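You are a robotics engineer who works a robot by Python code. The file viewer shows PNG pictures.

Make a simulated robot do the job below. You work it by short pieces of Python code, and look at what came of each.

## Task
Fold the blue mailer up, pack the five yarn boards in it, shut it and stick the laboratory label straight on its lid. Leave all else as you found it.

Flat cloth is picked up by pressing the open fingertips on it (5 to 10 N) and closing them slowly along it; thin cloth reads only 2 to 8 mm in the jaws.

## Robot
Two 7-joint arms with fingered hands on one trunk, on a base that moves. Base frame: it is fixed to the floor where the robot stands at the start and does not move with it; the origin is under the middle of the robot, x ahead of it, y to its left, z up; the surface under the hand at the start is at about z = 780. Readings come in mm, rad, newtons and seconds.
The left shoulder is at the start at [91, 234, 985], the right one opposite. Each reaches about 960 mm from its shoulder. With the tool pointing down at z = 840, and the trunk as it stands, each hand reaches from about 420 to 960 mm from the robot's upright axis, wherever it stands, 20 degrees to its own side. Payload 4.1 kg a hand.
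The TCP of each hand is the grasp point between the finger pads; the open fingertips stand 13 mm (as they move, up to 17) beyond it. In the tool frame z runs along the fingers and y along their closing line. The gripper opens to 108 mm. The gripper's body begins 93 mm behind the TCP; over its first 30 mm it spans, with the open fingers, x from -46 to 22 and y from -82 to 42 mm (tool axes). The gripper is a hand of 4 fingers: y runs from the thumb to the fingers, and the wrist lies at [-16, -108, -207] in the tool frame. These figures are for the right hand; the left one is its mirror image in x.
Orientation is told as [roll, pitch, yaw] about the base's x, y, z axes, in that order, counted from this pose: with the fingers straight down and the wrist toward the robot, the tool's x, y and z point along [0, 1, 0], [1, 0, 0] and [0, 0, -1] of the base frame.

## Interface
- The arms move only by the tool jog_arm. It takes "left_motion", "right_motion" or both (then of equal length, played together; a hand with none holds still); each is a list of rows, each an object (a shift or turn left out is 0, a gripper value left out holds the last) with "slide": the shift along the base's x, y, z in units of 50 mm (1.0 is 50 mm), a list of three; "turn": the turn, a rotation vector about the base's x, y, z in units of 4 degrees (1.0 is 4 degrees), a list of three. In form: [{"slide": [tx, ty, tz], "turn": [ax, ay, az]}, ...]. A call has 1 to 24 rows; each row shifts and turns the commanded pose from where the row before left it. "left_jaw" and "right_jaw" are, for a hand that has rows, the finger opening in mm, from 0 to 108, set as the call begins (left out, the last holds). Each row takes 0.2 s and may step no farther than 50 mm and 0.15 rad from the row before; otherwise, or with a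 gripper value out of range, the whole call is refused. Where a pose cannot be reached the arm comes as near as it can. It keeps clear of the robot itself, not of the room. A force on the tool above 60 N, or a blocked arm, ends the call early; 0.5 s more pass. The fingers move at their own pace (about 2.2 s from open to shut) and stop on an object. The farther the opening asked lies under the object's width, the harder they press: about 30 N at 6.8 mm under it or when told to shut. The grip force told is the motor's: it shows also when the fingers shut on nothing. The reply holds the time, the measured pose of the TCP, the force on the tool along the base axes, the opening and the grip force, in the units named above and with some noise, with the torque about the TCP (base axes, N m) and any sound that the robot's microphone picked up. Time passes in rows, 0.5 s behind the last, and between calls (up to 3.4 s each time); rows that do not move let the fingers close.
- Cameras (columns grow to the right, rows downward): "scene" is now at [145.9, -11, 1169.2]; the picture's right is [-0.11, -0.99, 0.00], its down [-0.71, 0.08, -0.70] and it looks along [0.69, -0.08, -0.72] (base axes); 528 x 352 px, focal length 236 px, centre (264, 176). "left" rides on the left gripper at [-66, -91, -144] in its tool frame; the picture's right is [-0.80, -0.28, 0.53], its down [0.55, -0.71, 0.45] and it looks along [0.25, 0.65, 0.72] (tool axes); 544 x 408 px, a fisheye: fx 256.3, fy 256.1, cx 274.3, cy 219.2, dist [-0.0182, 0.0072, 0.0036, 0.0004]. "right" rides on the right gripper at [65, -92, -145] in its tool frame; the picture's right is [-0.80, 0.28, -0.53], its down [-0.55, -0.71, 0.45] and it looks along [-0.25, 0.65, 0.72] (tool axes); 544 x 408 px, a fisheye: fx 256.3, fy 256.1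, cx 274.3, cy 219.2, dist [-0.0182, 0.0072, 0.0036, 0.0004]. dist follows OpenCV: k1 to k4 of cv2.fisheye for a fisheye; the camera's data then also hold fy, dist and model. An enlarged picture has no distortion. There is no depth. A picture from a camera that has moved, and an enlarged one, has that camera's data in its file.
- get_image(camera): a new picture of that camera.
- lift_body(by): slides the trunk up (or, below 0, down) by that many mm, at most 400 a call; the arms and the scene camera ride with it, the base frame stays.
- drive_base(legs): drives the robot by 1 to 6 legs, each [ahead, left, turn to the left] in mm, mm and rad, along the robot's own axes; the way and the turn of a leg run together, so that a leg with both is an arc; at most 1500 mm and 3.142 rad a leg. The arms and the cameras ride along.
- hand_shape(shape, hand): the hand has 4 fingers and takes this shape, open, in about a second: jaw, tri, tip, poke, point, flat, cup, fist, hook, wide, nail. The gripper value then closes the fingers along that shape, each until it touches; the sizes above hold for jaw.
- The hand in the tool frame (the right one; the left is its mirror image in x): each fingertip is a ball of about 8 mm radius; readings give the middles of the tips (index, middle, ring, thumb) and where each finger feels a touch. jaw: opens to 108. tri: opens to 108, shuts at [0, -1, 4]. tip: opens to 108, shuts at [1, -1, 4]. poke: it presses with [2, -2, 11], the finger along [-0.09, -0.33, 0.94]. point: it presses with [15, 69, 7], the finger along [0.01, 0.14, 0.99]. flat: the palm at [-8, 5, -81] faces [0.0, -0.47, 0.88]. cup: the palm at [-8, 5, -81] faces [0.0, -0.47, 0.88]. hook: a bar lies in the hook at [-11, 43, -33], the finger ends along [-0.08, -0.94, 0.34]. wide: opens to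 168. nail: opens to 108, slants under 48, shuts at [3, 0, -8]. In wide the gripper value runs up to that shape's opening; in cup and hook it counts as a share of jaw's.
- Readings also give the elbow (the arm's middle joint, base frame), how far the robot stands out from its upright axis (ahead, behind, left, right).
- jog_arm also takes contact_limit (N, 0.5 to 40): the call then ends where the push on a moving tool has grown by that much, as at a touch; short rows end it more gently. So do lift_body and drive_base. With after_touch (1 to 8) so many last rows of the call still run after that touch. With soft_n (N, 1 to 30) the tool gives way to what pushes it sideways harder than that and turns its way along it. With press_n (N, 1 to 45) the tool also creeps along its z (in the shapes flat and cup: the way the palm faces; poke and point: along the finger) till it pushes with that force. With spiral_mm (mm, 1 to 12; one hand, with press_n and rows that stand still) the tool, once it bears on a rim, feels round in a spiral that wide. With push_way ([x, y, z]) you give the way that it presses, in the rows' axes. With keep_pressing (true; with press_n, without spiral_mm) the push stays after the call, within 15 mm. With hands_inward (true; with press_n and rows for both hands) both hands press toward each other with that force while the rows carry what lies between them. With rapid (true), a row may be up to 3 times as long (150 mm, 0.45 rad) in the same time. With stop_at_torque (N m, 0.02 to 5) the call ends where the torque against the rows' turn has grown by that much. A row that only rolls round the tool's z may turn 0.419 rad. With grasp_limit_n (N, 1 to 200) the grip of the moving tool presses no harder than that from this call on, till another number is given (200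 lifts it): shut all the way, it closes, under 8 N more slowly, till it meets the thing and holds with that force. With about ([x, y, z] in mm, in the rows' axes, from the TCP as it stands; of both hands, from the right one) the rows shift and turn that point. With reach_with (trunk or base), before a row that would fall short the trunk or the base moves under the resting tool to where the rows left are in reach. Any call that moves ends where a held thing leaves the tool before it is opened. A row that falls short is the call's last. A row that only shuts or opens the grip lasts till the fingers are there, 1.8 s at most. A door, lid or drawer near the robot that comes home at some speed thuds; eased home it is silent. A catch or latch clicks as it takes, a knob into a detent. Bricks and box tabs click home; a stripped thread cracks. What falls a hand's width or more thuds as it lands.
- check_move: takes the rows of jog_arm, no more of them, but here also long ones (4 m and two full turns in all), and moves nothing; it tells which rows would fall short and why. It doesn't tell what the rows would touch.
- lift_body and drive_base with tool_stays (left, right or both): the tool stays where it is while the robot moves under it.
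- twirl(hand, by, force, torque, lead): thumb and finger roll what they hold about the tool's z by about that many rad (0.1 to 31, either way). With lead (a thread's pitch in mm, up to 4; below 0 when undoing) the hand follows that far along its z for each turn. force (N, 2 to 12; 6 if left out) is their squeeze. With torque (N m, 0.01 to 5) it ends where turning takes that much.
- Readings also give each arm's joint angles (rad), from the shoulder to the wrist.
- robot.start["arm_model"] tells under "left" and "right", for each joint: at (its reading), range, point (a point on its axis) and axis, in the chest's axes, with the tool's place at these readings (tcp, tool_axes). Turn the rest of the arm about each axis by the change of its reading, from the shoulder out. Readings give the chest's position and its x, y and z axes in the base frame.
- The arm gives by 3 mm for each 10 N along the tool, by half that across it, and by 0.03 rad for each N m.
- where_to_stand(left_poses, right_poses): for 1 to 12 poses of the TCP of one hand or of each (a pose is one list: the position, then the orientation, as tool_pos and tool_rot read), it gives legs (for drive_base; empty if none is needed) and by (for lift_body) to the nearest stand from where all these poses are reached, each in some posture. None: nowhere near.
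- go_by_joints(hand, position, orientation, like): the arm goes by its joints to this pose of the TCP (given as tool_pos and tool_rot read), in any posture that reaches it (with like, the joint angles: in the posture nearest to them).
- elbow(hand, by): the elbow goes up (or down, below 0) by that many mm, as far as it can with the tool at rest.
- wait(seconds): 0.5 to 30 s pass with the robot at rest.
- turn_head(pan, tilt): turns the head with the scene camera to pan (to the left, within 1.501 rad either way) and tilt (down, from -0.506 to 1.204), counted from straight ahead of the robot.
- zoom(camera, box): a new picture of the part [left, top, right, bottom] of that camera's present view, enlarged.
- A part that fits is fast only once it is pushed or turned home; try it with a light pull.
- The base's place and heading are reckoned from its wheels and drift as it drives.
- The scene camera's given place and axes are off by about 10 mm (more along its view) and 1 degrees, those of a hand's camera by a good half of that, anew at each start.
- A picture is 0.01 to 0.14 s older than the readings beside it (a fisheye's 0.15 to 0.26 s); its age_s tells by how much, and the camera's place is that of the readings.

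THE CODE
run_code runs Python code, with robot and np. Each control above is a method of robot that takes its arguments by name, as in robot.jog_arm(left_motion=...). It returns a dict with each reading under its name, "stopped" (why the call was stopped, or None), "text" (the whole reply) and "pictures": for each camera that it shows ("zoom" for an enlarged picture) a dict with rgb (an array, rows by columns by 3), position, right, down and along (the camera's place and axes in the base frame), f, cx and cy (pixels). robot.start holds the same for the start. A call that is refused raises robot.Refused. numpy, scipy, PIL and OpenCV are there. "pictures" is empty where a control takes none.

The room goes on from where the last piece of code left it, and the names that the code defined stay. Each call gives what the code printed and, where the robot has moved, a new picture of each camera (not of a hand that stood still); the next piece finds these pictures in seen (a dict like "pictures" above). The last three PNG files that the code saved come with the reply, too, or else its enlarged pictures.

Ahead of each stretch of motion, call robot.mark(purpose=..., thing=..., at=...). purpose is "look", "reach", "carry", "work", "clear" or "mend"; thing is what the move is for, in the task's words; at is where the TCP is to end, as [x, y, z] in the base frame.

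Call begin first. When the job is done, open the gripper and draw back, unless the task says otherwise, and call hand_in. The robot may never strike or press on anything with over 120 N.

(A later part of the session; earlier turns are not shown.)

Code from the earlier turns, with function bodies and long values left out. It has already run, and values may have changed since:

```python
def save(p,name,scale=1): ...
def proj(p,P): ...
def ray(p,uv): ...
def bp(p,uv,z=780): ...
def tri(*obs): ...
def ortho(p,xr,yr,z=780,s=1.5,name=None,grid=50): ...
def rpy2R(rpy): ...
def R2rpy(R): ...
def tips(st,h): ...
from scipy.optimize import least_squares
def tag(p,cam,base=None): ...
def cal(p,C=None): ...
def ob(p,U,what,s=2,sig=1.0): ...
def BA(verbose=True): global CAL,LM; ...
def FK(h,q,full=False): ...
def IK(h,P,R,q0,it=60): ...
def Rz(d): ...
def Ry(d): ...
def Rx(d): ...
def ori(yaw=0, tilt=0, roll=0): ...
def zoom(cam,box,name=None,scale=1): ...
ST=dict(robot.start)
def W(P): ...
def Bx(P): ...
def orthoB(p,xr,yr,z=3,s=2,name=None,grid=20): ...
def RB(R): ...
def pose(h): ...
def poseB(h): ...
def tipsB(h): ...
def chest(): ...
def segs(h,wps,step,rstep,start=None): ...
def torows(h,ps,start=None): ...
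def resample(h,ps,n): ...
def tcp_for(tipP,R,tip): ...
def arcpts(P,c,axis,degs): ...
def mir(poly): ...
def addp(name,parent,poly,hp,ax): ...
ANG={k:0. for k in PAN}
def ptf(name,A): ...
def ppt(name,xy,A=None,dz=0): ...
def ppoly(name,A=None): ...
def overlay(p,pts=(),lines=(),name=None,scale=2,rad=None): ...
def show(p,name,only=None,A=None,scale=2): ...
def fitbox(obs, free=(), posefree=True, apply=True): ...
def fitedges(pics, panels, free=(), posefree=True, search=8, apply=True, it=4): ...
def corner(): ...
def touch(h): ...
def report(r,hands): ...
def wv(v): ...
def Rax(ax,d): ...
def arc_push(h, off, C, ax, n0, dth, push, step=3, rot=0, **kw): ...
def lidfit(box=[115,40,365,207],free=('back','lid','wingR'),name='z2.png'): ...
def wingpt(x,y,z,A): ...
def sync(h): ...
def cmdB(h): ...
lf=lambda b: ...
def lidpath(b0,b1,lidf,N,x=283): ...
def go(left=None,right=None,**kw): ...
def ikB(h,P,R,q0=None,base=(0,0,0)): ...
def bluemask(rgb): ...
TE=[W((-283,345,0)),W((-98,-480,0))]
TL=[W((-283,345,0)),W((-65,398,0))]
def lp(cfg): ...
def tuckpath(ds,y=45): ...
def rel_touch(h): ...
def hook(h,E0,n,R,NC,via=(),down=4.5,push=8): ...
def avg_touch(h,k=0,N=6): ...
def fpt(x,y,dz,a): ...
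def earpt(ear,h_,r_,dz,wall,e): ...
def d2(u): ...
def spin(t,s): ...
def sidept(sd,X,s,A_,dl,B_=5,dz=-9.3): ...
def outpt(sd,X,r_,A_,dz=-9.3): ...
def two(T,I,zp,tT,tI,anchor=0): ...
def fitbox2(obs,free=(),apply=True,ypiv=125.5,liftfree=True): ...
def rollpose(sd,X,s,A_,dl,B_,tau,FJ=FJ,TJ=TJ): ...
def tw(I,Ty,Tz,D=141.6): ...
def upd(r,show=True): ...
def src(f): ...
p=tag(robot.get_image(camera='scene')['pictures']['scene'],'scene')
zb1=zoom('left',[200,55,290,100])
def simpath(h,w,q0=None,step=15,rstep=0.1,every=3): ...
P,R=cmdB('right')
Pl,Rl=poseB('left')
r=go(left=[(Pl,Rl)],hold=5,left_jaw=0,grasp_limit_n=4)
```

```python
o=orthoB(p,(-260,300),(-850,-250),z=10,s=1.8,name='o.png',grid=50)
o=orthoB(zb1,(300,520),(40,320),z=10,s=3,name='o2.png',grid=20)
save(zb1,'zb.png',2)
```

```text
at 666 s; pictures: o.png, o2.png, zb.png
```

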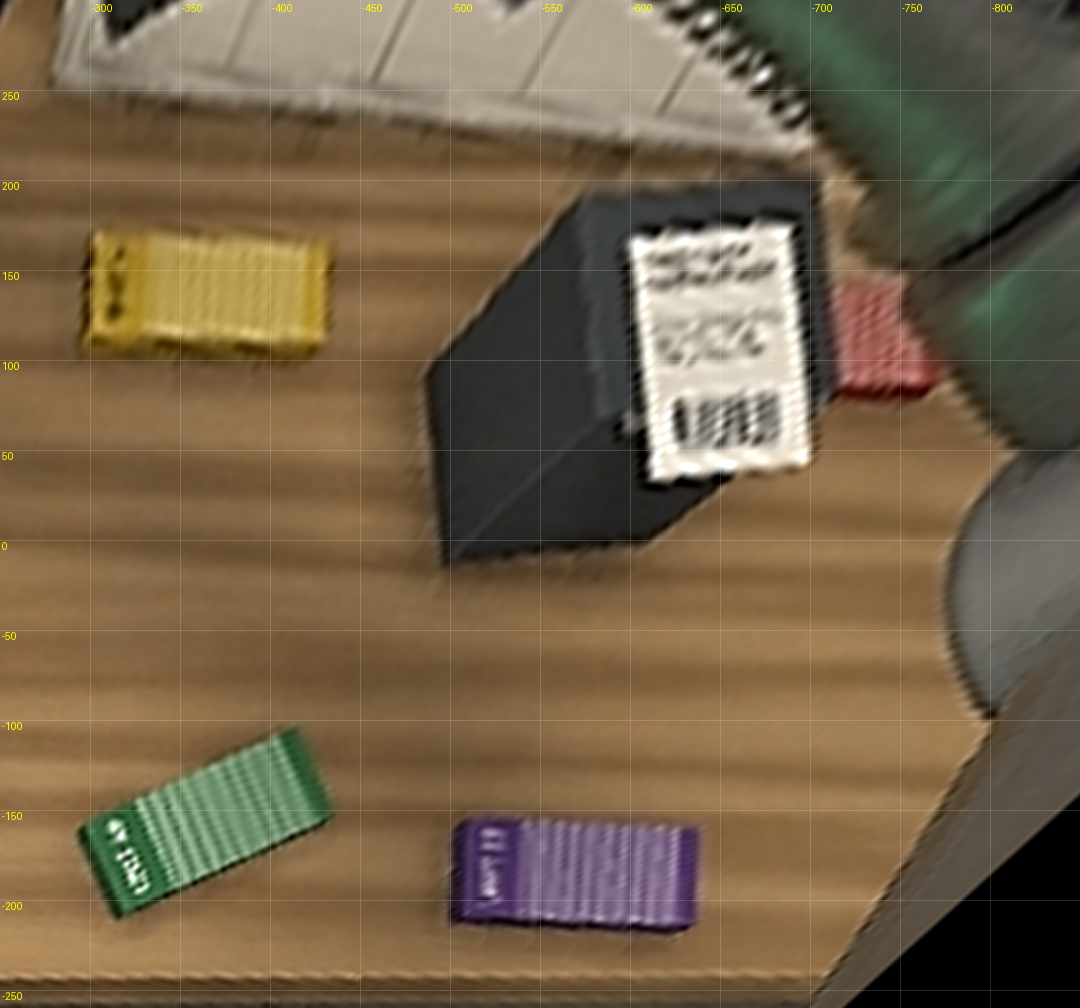

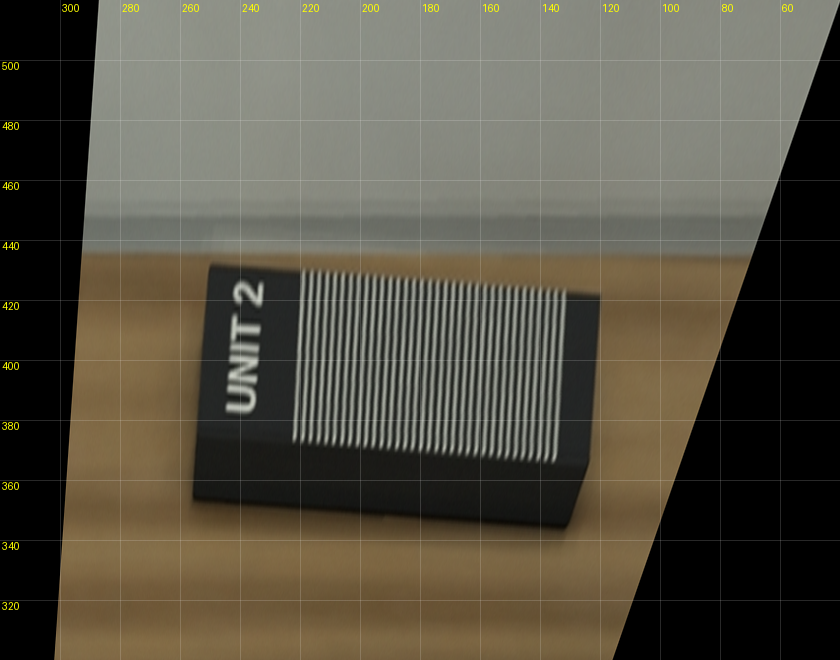

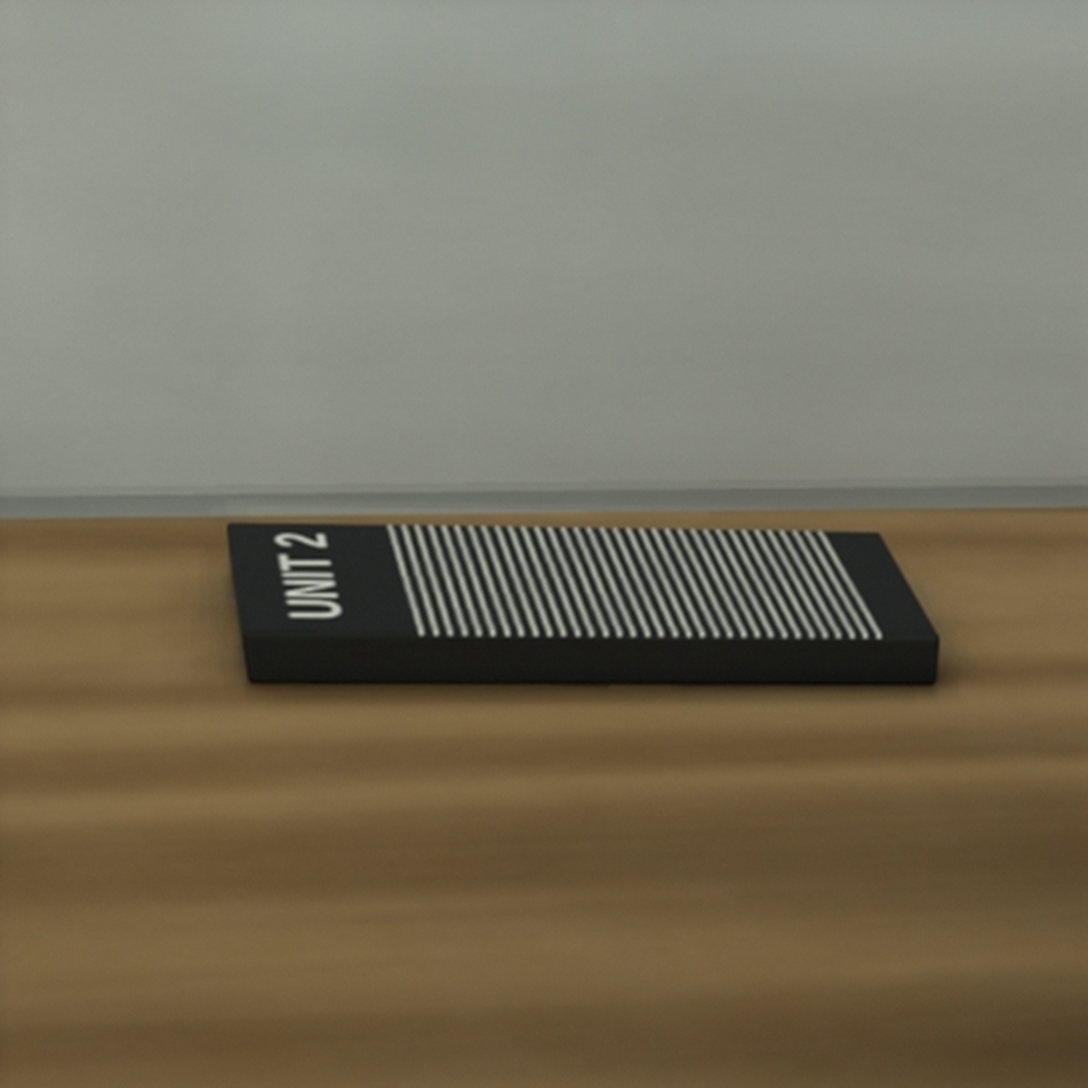

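```python
for uv in [(372,661),(388,655),(872,557),(865,548),(262,645),(272,630)]:
    print(uv,Bx(bp(cal(p),np.array(uv)/2,0)).round())
BD={'green':(-157,-365,24.6),'purple':(-185,-570,-2),'yellow':(140,-366,-1.5),'red':(115,-710,0),'black':(398,187,-4.5)}
for k,(x,y,yw) in BD.items():
    h='left' if k=='black' else 'right'
    q0=[1.3,0.9,-1.3,1.7,1.0,-1.0,1.0]
    for base in [(0,0,0),(150,-20,0),(180,-20,0)]:
        print(k,base,*ikB(h,np.array([x,y,13.]),ori(yw),q0,base))
for base in [(0,0,0),(150,-20,0),(180,-20,0)]:
    for h in ('left','right'):
        for z in (20,120): print(h,base,z,*ikB(h,np.array([5,0,z*1.]),ori(0),[1.3,0.9,-1.3,1.7,1.0,-1.0,1.0],base))
```

```text
(372, 661) [-205.  354. -780.]
(388, 655) [-199.  317. -780.]
(872, 557) [-201. -949. -780.]
(865, 548) [-176. -947. -780.]
(262, 645) [-125.  613. -780.]
(272, 630) [ -96.  595. -780.]
green (0, 0, 0) [ 0.8  1.7 -1.3  2.2  1.  -0.5  0.6] err 0/0 margin 0.32(j4) elbow [-530. -556.  365.] wrist [-249. -425.  220.]
green (150, -20, 0) [ 0.4  1.9 -1.3  2.4  0.  -0.3  1.4] err 0/0 margin 0.07(j4) elbow [-463. -575.  434.] wrist [-249. -425.  220.]
green (180, -20, 0) [ 0.4  2.  -1.3  2.4 -0.3 -0.2  1.7] err 0/0 margin 0.08(j4) elbow [-442. -570.  453.] wrist [-249. -425.  220.]
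purple (0, 0, 0) [ 0.6  1.8 -1.3  1.9  1.1 -0.3  0.7] err 0/0 margin 0.59(j4) elbow [-582. -554.  405.] wrist [-294. -582.  220.]
purple (150, -20, 0) [ 1.3  2.1 -2.3  2.1 -0.1 -0.   1.7] err 0/0 margin 0.28(j3) elbow [-543. -557.  446.] wrist [-294. -582.  220.]
purple (180, -20, 0) [ 1.3  2.2 -2.3  2.1 -0.2 -0.   1.7] err 0/0 margin 0.22(j3) elbow [-541. -549.  446.] wrist [-294. -582.  220.]
yellow (0, 0, 0) [ 1.1  0.9 -1.2  1.2  1.1 -0.8  0.6] err 0/0 margin 1.17(j4) elbow [-305. -429.  270.] wrist [  31. -379.  220.]
yellow (150, -20, 0) [ 0.9  1.3 -1.2  1.9  0.8 -0.9  1.1] err 0/0 margin 0.63(j4) elbow [-261. -543.  291.] wrist [  31. -379.  220.]
yellow (180, -20, 0) [ 0.9  1.3 -1.2  2.   0.7 -0.9  1.2] err 0/0 margin 0.53(j4) elbow [-251. -556.  297.] wrist [  31. -379.  220.]
red (0, 0, 0) [ 1.1  0.9 -0.7  0.3  1.6 -1.  -0.6] err 110/3 margin 0.27(j4) elbow [-296. -418.  267.] wrist [ -47. -646.  202.]
red (150, -20, 0) [ 0.9  1.3 -1.   1.   1.8 -0.8 -0.4] err 0/0 margin 0.93(j4) elbow [-282. -554.  291.] wrist [   7. -726.  220.]
red (180, -20, 0) [ 0.8  1.4 -1.   1.1  1.8 -0.7 -0.3] err 0/0 margin 1.02(j5) elbow [-287. -571.  308.] wrist [   7. -726.  220.]
black (0, 0, 0) [ 1.3  0.3 -1.6  0.5  1.6 -0.7  0.5] err 202/8 margin 0.47(j4) elbow [-190.  288.  238.] wrist [136. 241. 139.]
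black (150, -20, 0) [ 1.3  0.5 -1.3  0.7  1.1 -0.8  0.6] err 0/0 margin 0.67(j4) elbow [-38. 300. 258.] wrist [291. 212. 220.]
black (180, -20, 0) [ 1.3  0.6 -1.3  1.   1.  -0.9  0.8] err 0/0 margin 0.97(j4) elbow [-19. 354. 255.] wrist [291. 212. 220.]
left (0, 0, 0) 20 [ 1.3  0.5 -1.4  1.7  0.7 -1.4  1.7] err 0/0 margin 0.59(j6) elbow [-189.  346.  256.] wrist [-103.   16.  227.]
left (0, 0, 0) 120 [ 1.5  0.6 -1.5  1.8  0.9 -1.4  1.7] err 0/0 margin 0.58(j6) elbow [-181.  349.  351.] wrist [-103.   16.  327.]
right (0, 0, 0) 20 [ 1.2  0.6 -1.4  1.8  0.7 -1.3  1.5] err 0/0 margin 0.68(j4) elbow [-244. -327.  252.] wrist [-103.  -16.  227.]
right (0, 0, 0) 120 [ 1.4  0.7 -1.4  1.9  0.9 -1.4  1.5] err 0/0 margin 0.60(j4) elbow [-236. -332.  340.] wrist [-103.  -16.  327.]
left (150, -20, 0) 20 [ 1.3  0.6 -1.6  2.2  0.6 -1.7  2. ] err 0/0 margin 0.27(j4) elbow [-44. 350. 270.] wrist [-103.   16.  227.]
left (150, -20, 0) 120 [ 1.6  0.7 -1.6  2.3  0.9 -1.6  2.1] err 0/0 margin 0.18(j4) elbow [-42. 346. 395.] wrist [-103.   16.  327.]
right (150, -20, 0) 20 [ 1.3  0.7 -1.5  2.3  0.6 -1.6  1.9] err 0/0 margin 0.25(j4) elbow [ -95. -356.  256.] wrist [-103.  -16.  227.]
right (150, -20, 0) 120 [ 1.6  0.7 -1.5  2.4  0.9 -1.5  2. ] err 0/0 margin 0.15(j4) elbow [ -87. -355.  377.] wrist [-103.  -16.  327.]
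left (180, -20, 0) 20 [ 1.3  0.6 -1.6  2.3  0.6 -1.7  2.1] err 0/0 margin 0.20(j4) elbow [-12. 342. 273.] wrist [-103.   16.  227.]
left (180, -20, 0) 120 [ 1.7  0.7 -1.6  2.4  0.9 -1.6  2.2] err 0/0 margin 0.10(j4) elbow [-12. 337. 407.] wrist [-103.   16.  327.]
right (180, -20, 0) 20 [ 1.3  0.6 -1.6  2.3  0.6 -1.7  2. ] err 0/0 margin 0.17(j4) elbow [ -63. -354.  257.] wrist [-103.  -16.  227.]
right (180, -20, 0) 120 [ 1.6  0.7 -1.6  2.4  0.9 -1.6  2.1] err 0/0 margin 0.07(j4) elbow [ -56. -350.  387.] wrist [-103.  -16.  327.]
at 666 s; pictures: none, as the robot has not moved
```

```python
ANG.update(outL=90,spineL=90,inL=90,fearL=90,bearL=90)
sync('left'); sync('right'); P,R=poseB('right'); Pl,Rl=poseB('left')
Rg=ori(24.6); Pg=np.array([-157,-365,75.])
robot.mark(purpose='clear',thing='left side wall of the mailer',at=W([-75,20,125]).tolist())
r=go(right=[(P+[-3,0,22],R,11),((-80,30,128),ori(10,12),30)],left=[(Pl+[0,0,2],Rl)],left_jaw=48,grasp_limit_n=200,quiet=True)
robot.mark(purpose='reach',thing='green yarn board',at=W(Pg).tolist())
wl=[((-10,123,70),ori(-90,-4),22),((-10,126,108),ori(-86,0),22),((-8,235,115),ori(-48,0),35),((50,310,115),ori(-15,0),35)]
wr=[((-110,-190,122),ori(18,5),35),((-150,-345,98),ori(24,1),35),(Pg,Rg,25)]
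go(left=wl,right=wr,check=True)
r=go(left=wl,right=wr)
r=upd(robot.hand_shape(shape='tri',hand='right'),False); sync('right'); print(ST['right_fingertips'],ST['right_joint angles'])
pr=tag(robot.get_image(camera='right')['pictures']['right'],'right'); pl=tag(robot.get_image(camera='left')['pictures']['left'],'left'); p=tag(robot.get_image(camera='scene')['pictures']['scene'],'scene')
show(pl,'l.png'); zs=zoom('scene',[170,115,320,215]); show(zs,'zs.png')
o=orthoB(pr,(-240,-70),(-460,-270),z=10,s=4,name='o.png',grid=10)
```

```text
15 rows: every row is in reach
left fingertips at the last pose, as now bent (base frame): [[797.0, 466.0, 891.0], [807.0, 480.0, 892.0], [818.0, 495.0, 895.0], [752.0, 513.0, 893.0]]
right fingertips at the last pose, as now bent (base frame): [[340.0, -62.0, 847.0], [337.0, -75.0, 900.0], [335.0, -92.0, 910.0], [337.0, -59.0, 894.0]]
t=672.2 
  left P [ 48.9 306.9 115.5] rpy [  0.1   0.1 -15.1] F [0.68, 0.47, -0.4] w 45.7 g 0.1 lag [ 1.1  3.1 -0.5] touch None
  right P [-157.9 -366.    70.1] rpy [ 0.   0.8 24.9] F [-1.16, -0.88, 0.0] w 0.0 g 0.1 lag [0.9 1.  4.9] touch None
[[8.3, 57.1, 5.4], [-9.1, 59.0, 3.9], [-26.9, -7.5, -60.5], [-7.0, -58.4, 2.8]] [0.623, 1.712, -0.925, 2.251, 1.222, -0.613, 0.445]
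at 673 s; pictures: scene, right, left, l.png, zs.png, o.png
```

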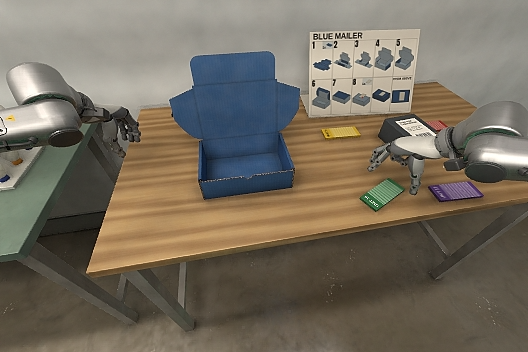

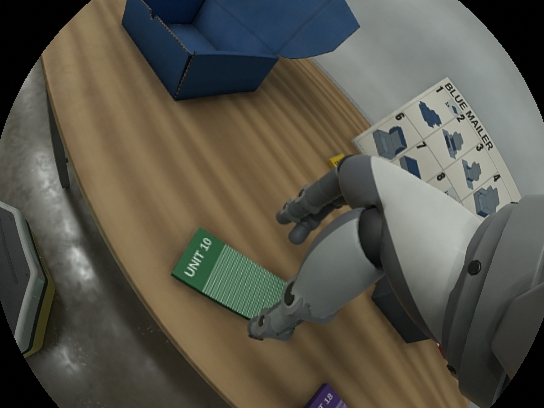

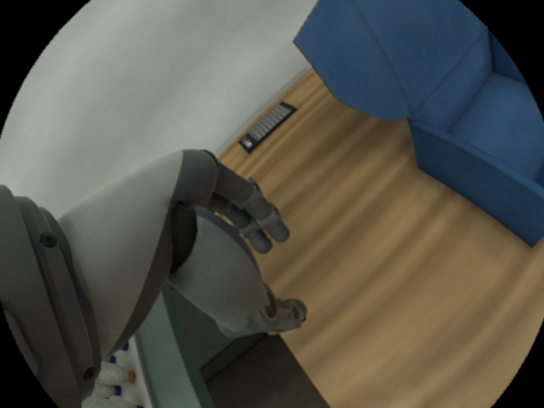

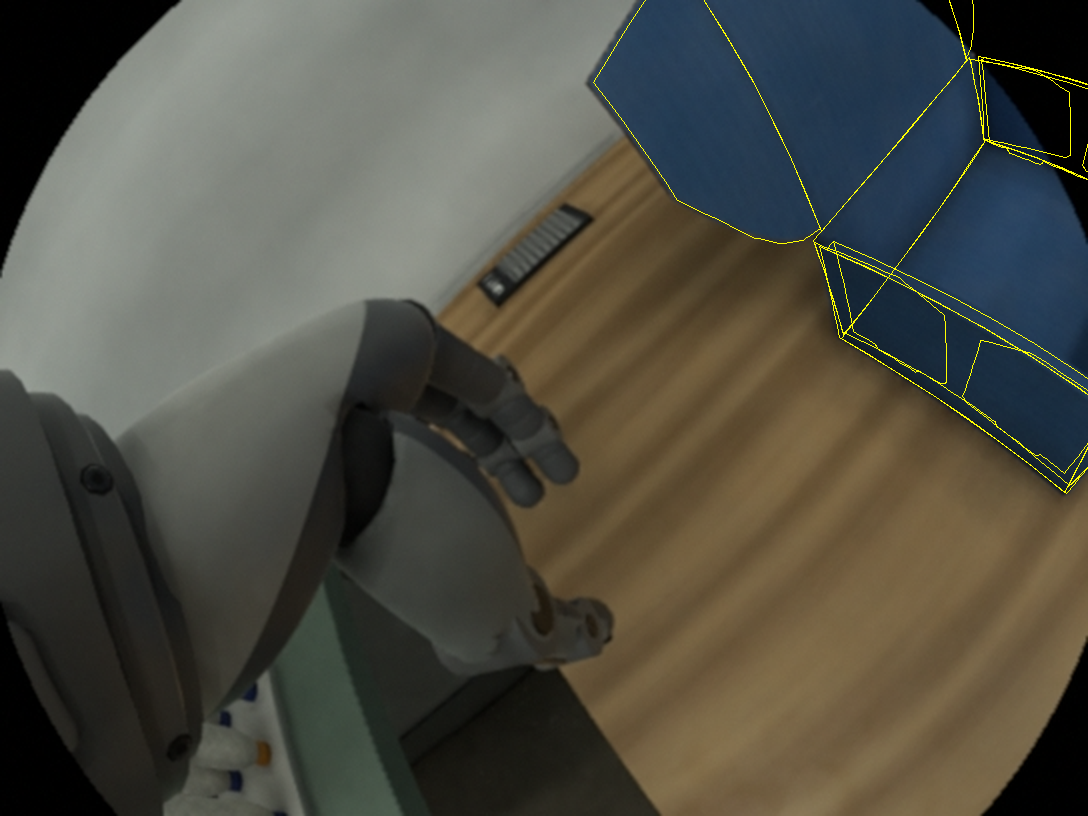

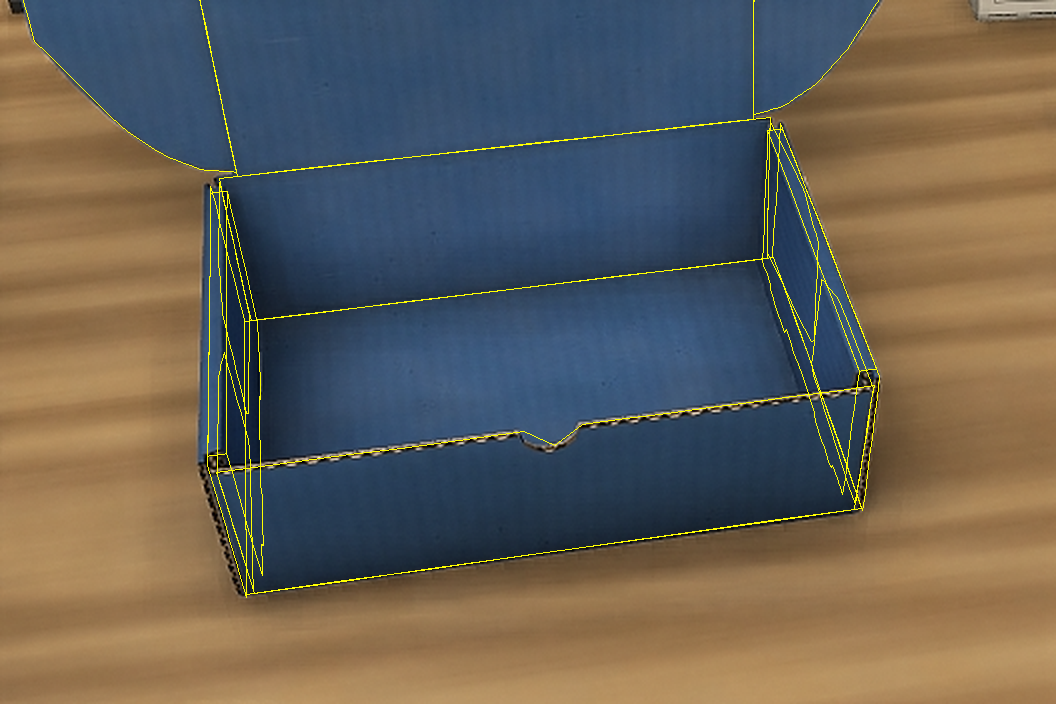

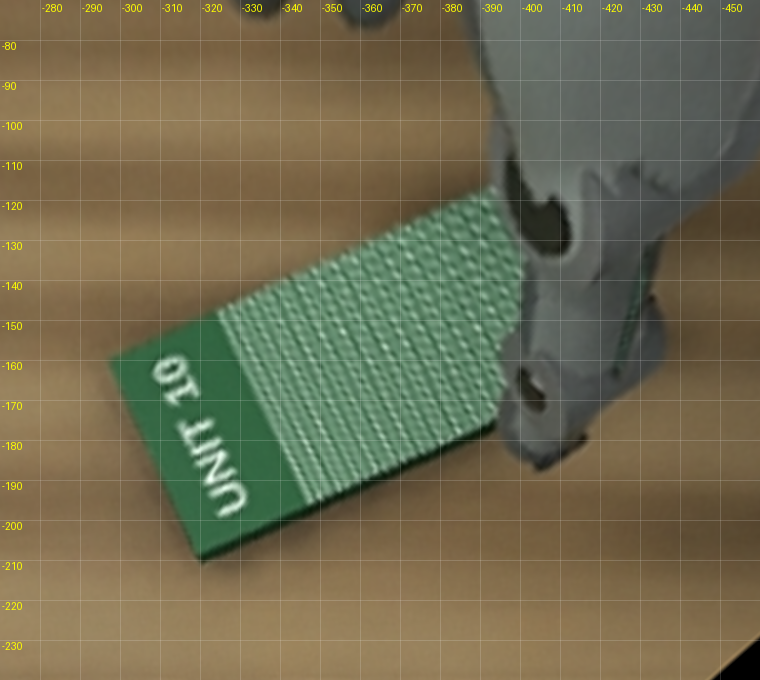

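```python
zg=zoom('right',[160,220,230,290],'zg.png',2)
zsg=zoom('scene',[352,172,412,216],'zsg.png',2)
zsp=zoom('scene',[424,172,490,216],'zsp.png',2)
print(Bx(cal(zg)['position']),Bx(cal(zsg)['position']),Bx(cal(zb1)['position']))
```

```text
[-274.8 -343.6  222.3] [-515.1   34.8  519.9] [-151.8  298.4  195.4]
at 673 s; pictures: zg.png, zsg.png, zsp.png
```

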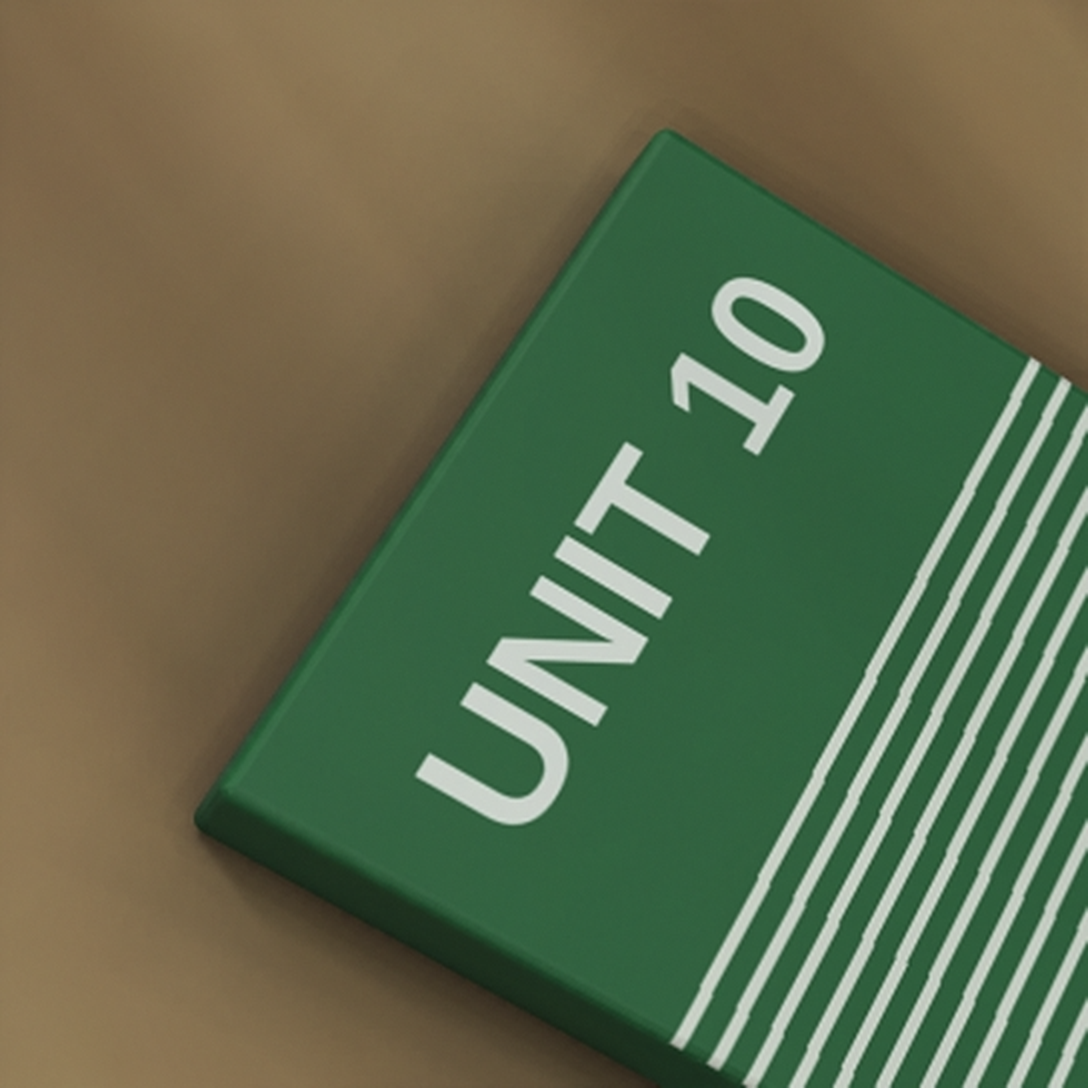

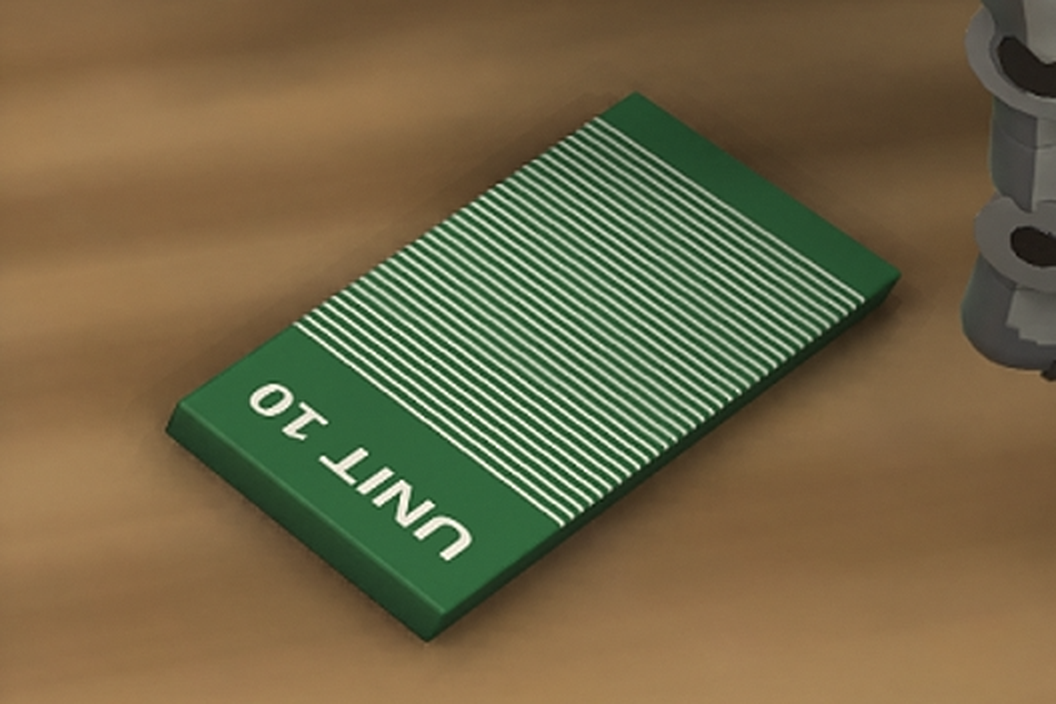

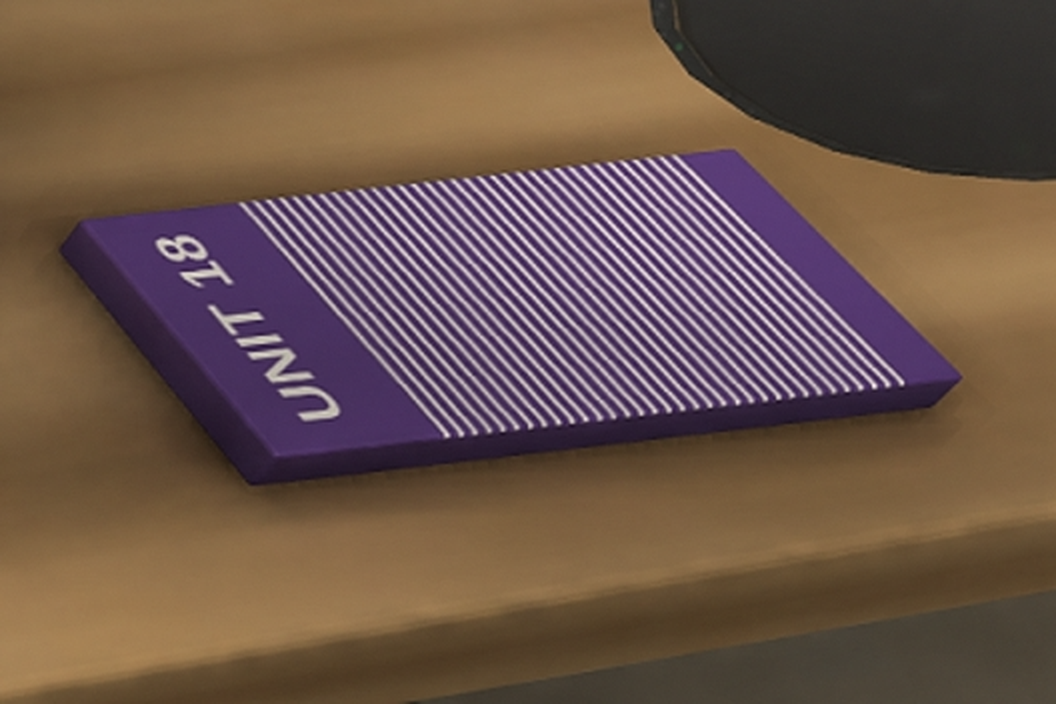

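```python
def fitboard(obs,x0,dims=None):
    # obs: (pic,(U,V) 2x,(sx,sy,top)); sx +1 far side, sy +1 left end
    def f(x):
        d=x[3:] if dims is None else dims; r=[]
        for p_,U,(sx,sy,t) in obs:
            P=np.array([x[0],x[1],0])+Rz(x[2])@np.array([sx*d[0]/2,sy*d[1]/2,t*d[2]])
            c=cal(p_); r+=list((proj(c,W(P))-np.array(U)/2)*np.linalg.norm(W(P)-c['position'])/c['f'])
        return np.array(r)
    s=least_squares(f,list(x0)+([54,130,9] if dims is None else [])); print(s.x.round(1),'res mm',np.abs(s.fun).max().round(2)); return s.x
g1=fitboard([(zsg,(179,400),(1,1,1)),(zsg,(165,430),(1,1,0)),(zsg,(443,613),(-1,1,1)),(zsg,(427,642),(-1,1,0)),(zsg,(637,91),(1,-1,1)),(zsg,(902,273),(-1,-1,1))],BD['green'])
p1=fitboard([(zsp,(80,221),(1,1,1)),(zsp,(60,250),(1,1,0)),(zsp,(276,457),(-1,1,1)),(zsp,(250,486),(-1,1,0)),(zsp,(733,149),(1,-1,1)),(zsp,(963,377),(-1,-1,1)),(zsp,(931,407),(-1,-1,0))],BD['purple'])
b1=fitboard([(zb1,(227,522),(1,1,1)),(zb1,(878,533),(1,-1,1)),(zb1,(246,635),(-1,1,1)),(zb1,(248,683),(-1,1,0)),(zb1,(940,637),(-1,-1,1)),(zb1,(936,685),(-1,-1,0))],BD['black'])
g2=fitboard([(zg,(665,124),(1,1,1)),(zg,(224,786),(-1,1,1)),(zg,(190,824),(-1,1,0))],BD['green'],g1[3:])
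zsy=zoom('scene',[312,115,372,150],'zsy.png',2)
```

```text
[-153.8 -368.4   24.4   54.4  129.     8.2] res mm 0.17
[-182.9 -575.6   -2.7   54.3  128.8    8.1] res mm 0.35
[404.  185.7  -4.1  57.2 132.1   8.3] res mm 0.49
[-156.4 -366.6   24.7] res mm 0.22
at 673 s; pictures: zsy.png
```

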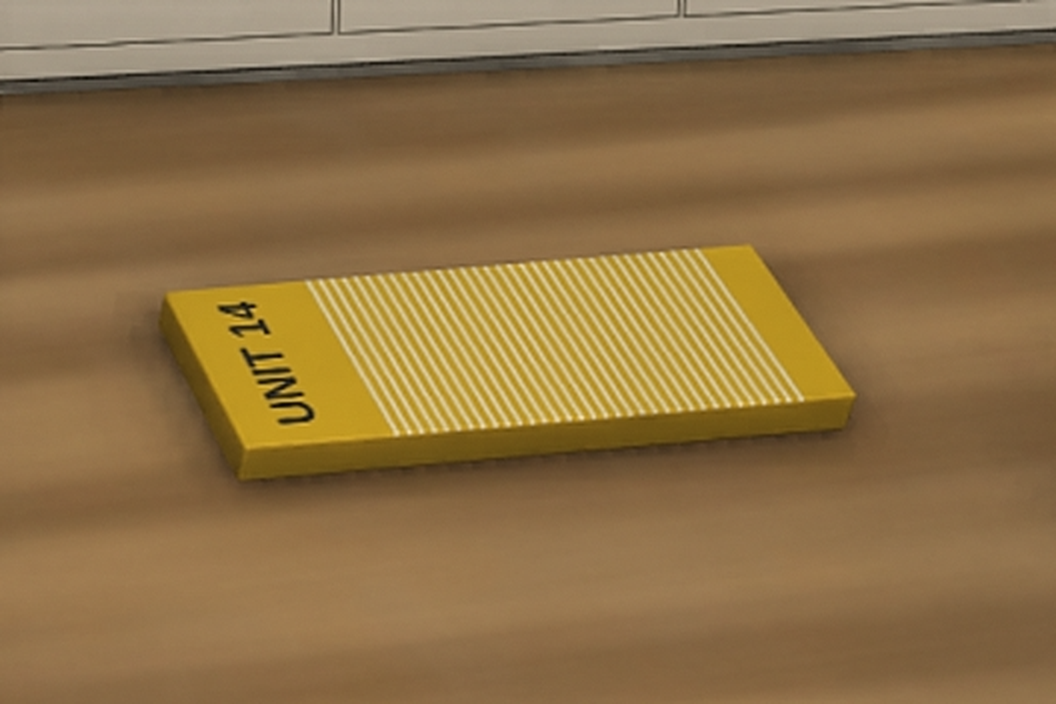

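```python
DIM=[54.4,129,8.2]
y1=fitboard([(zsy,(167,293),(1,1,1)),(zsy,(159,321),(1,1,0)),(zsy,(245,449),(-1,1,1)),(zsy,(238,480),(-1,1,0)),(zsy,(748,244),(1,-1,1)),(zsy,(855,395),(-1,-1,1)),(zsy,(845,428),(-1,-1,0))],BD['yellow'])
def pick(h,x,y,yw,name,tilt=0.6,via=()):
    R=ori(yw,tilt); sg=1 if h=='right' else -1
    P=np.array([x,y,0.])+Rz(yw)@np.array([0,2.*sg,0])
    robot.mark(purpose='reach',thing=name+' yarn board',at=W(P+[0,0,12]).tolist())
    r=go(**{h:list(via)+[(P+[0,0,36],R,14),(P+[0,0,19],R,9)]},quiet=True,**{h+'_jaw':72}); sync(h)
    print(tipsB(h).round(1)[[0,1,3]].tolist())
    r=go(**{h:[(P+[0,0,8],R,2.2)]},contact_limit=2); print(tipsB(h).round(1)[[0,1,3]].tolist())
    return r
r=pick('right',-156.2,-366.8,24.6,'green')
z2=zoom('right',[200,180,360,360],'z2.png',2)
```

```text
[ 142.8 -368.    -2.7   55.1  129.1    7.7] res mm 0.45
[[-119.4, -340.6, 15.2], [-112.3, -356.4, 15.6], [-195.2, -389.7, 15.4]]
t=676.2 stopped in row 6 (right hand): the force on the tool changed by as much as was asked; the commanded pose now lies on the row's line, as far along as the tool got
  left F [0.1 0.1 0. ]
  right P [-157.4 -364.7   12. ] rpy [-0.1 -0.7 24.7] F [0.39, -0.17, 1.2] w 73.3 g 0.0 lag [0. 0. 0.] touch [None, None, None, [-202.0, -386.4, -0.5]]
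[[-120.5, -338.8, 8.2], [-113.0, -356.0, 9.1], [-196.3, -387.9, 8.6]]
at 676 s; pictures: scene, right, z2.png
```

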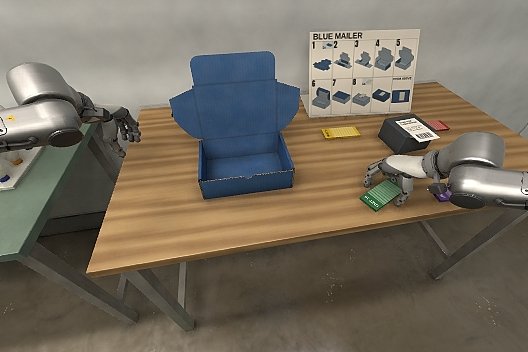

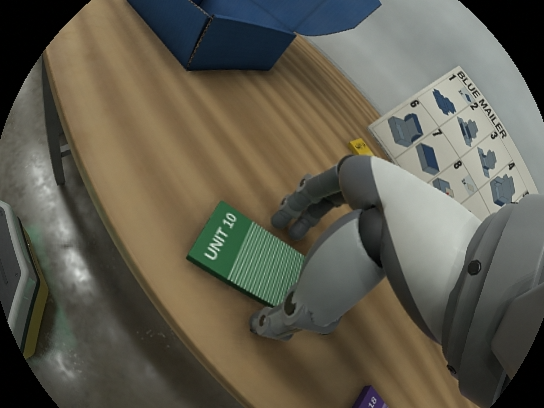

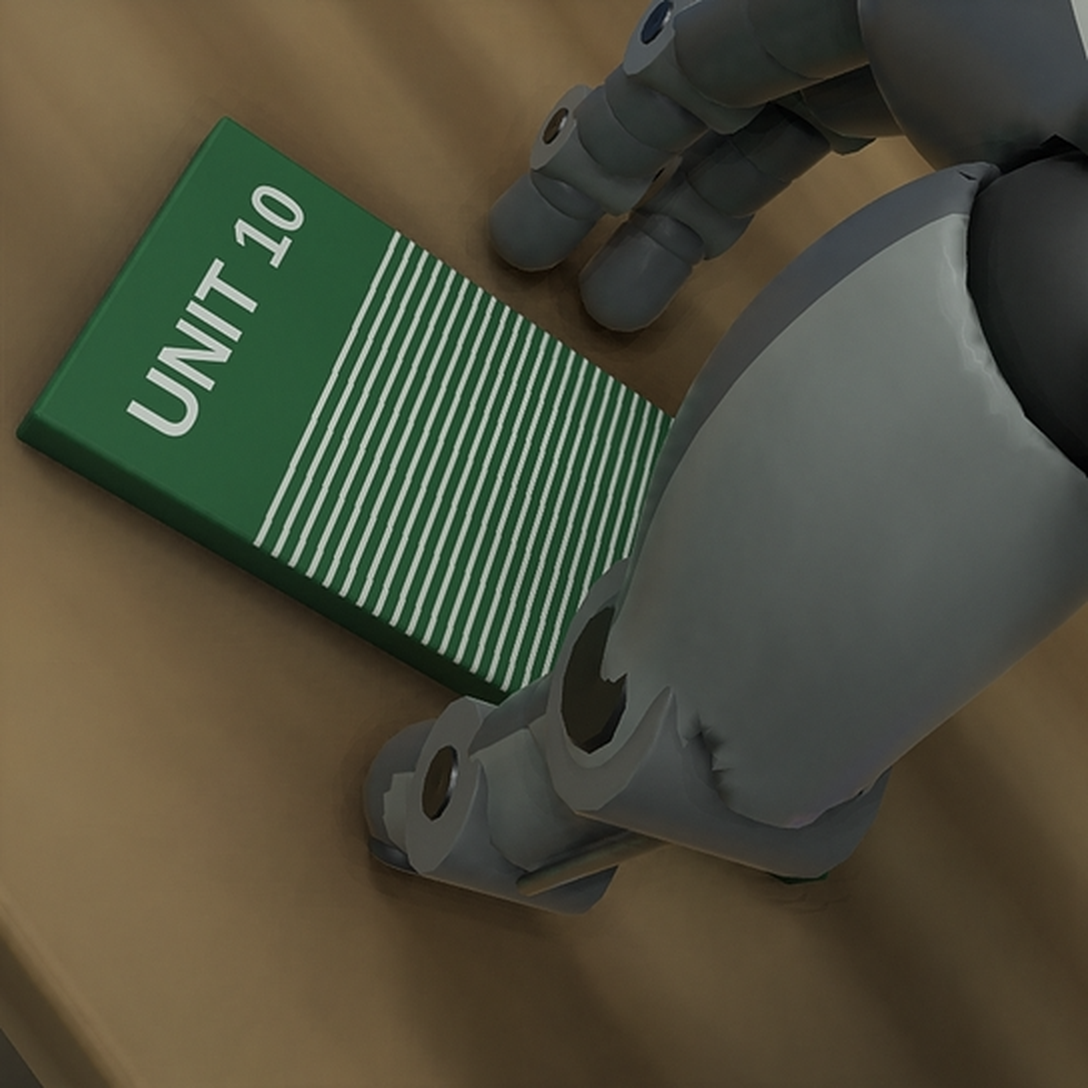

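```python
def grip(h,F=9,down=3):
    P,R=cmdB(h)
    r=go(**{h:[(P+[0,0,-0.8],R)]},hold=6,press_n=down,push_way=[0,0,-1],grasp_limit_n=F,**{h+'_jaw':0})
    print(tipsB(h).round(1)[[0,1,3]].tolist(),ST[h+'_fingertips'],ST[h+'_touch'])
    return r
r=grip('right')
P,R=poseB('right')
robot.mark(purpose='carry',thing='green yarn board',at=W([5,2,16]).tolist())
if 45<r['right_width']<62:
    r=go(right=[(P+[0,0,14],R,7),(P+[0,3,40],R,13)])
    print(ST['right_fingertips'],ST['right_touch'])
zs=zoom('scene',[345,150,435,216],'zs.png',2)
```

```text
t=678.7 
  left F [ 0.2 -0.   0. ]
  right P [-157.5 -364.8   12.2] rpy [ 0.  -0.5 24.6] F [-0.37, -0.29, 2.97] w 48.3 g 9.5 lag [ 0.1  0.  -0.9] touch [[-139.5, -345.6, 8.1], [-131.9, -362.8, 8.5], None, [-185.3, -381.6, 5.7]]
[[-134.6, -343.8, 8.4], [-127.2, -360.6, 8.0], [-189.0, -383.7, 8.2]] [[9.6, 29.5, 4.1], [-8.8, 29.3, 4.5], [-26.7, -6.2, -69.7], [-4.0, -36.5, 3.7]] [[10.0, 24.3, 4.3], [-8.8, 24.1, 3.9], None, [-3.7, -32.3, 6.2]]
t=680.4 
  left F [ 0.9  0.8 -0.1]
  right P [-157.  -360.7   53.3] rpy [-0.1 -0.8 24.8] F [0.48, -0.14, 0.0] w 48.1 g 9.0 lag [-0.5 -1.2 -1.1] touch [[-139.3, -340.8, 48.8], [-131.2, -359.3, 49.9], None, [-184.0, -377.3, 48.9]]
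[[9.6, 29.5, 4.1], [-8.8, 29.3, 4.5], [-27.3, -4.3, -71.2], [-4.0, -36.5, 3.7]] [[10.6, 24.3, 4.8], [-9.5, 23.9, 3.7], None, [-3.8, -31.6, 4.0]]
at 680 s; pictures: scene, right, zs.png
```

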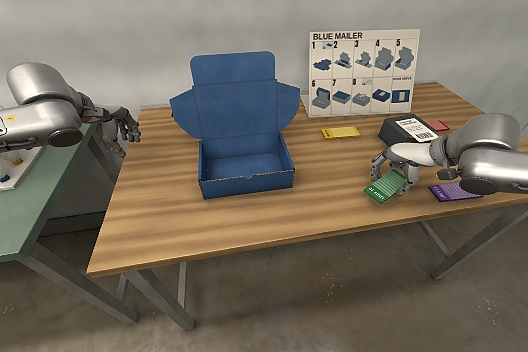

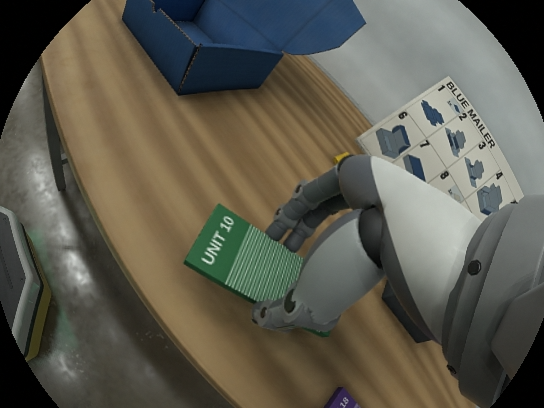

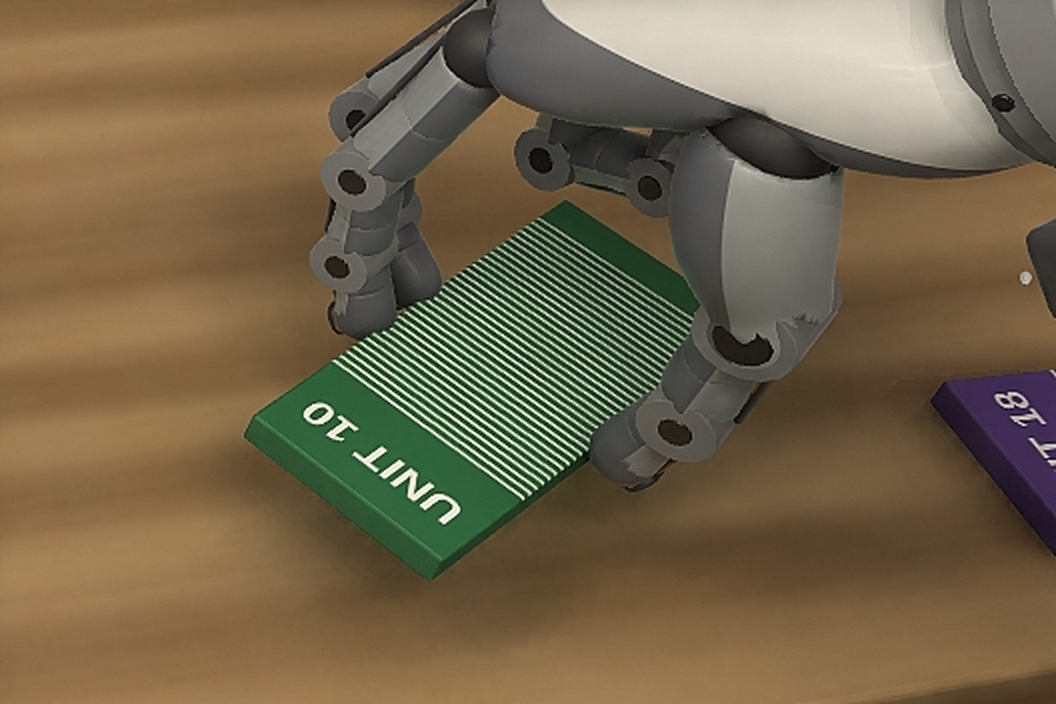

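```python
def place(h,zs_,via,name,x=8.0,y=None,yw=0):
    R=ori(yw,0.6); sg=1 if h=='right' else -1; y=2*sg if y is None else y
    P=np.array([x,y,zs_+12.2])
    robot.mark(purpose='carry',thing=name+' yarn board',at=W(P).tolist())
    r=go(**{h:list(via)+[([x-2,y-8*sg,96],R,26),([x,y,max(70,P[2]+22)],R,24),(P+[0,0,7],R,16)]},quiet=True); sync(h)
    if r['stopped']: print(r['stopped']); return r
    r=go(**{h:[(P+[0,0,-4],R,2.2)]},contact_limit=1.5)
    return r
r=place('right',3.6,[((-135,-320,92),ori(20,0.6),30),((-85,-215,114),ori(12,0.6),36),((-12,-45,114),ori(2,0.6),38)],'green')
z2=zoom('right',[160,160,360,360],'z2.png',2)
```

```text
t=687.0 stopped in row 6 (right hand): the force on the tool changed by as much as was asked; the commanded pose now lies on the row's line, as far along as the tool got
  left F [0.7 0.3 0.5]
  right P [ 8.8  2.2 16.5] rpy [ 0.1 -0.5  0. ] F [0.21, 0.29, 0.1] w 47.6 g 8.6 lag [0. 0. 0.] touch [[32.8, 13.0, 12.7], [33.0, -8.1, 12.7], None, [-21.9, -0.5, 11.0]]
at 687 s; pictures: scene, right, z2.png
```

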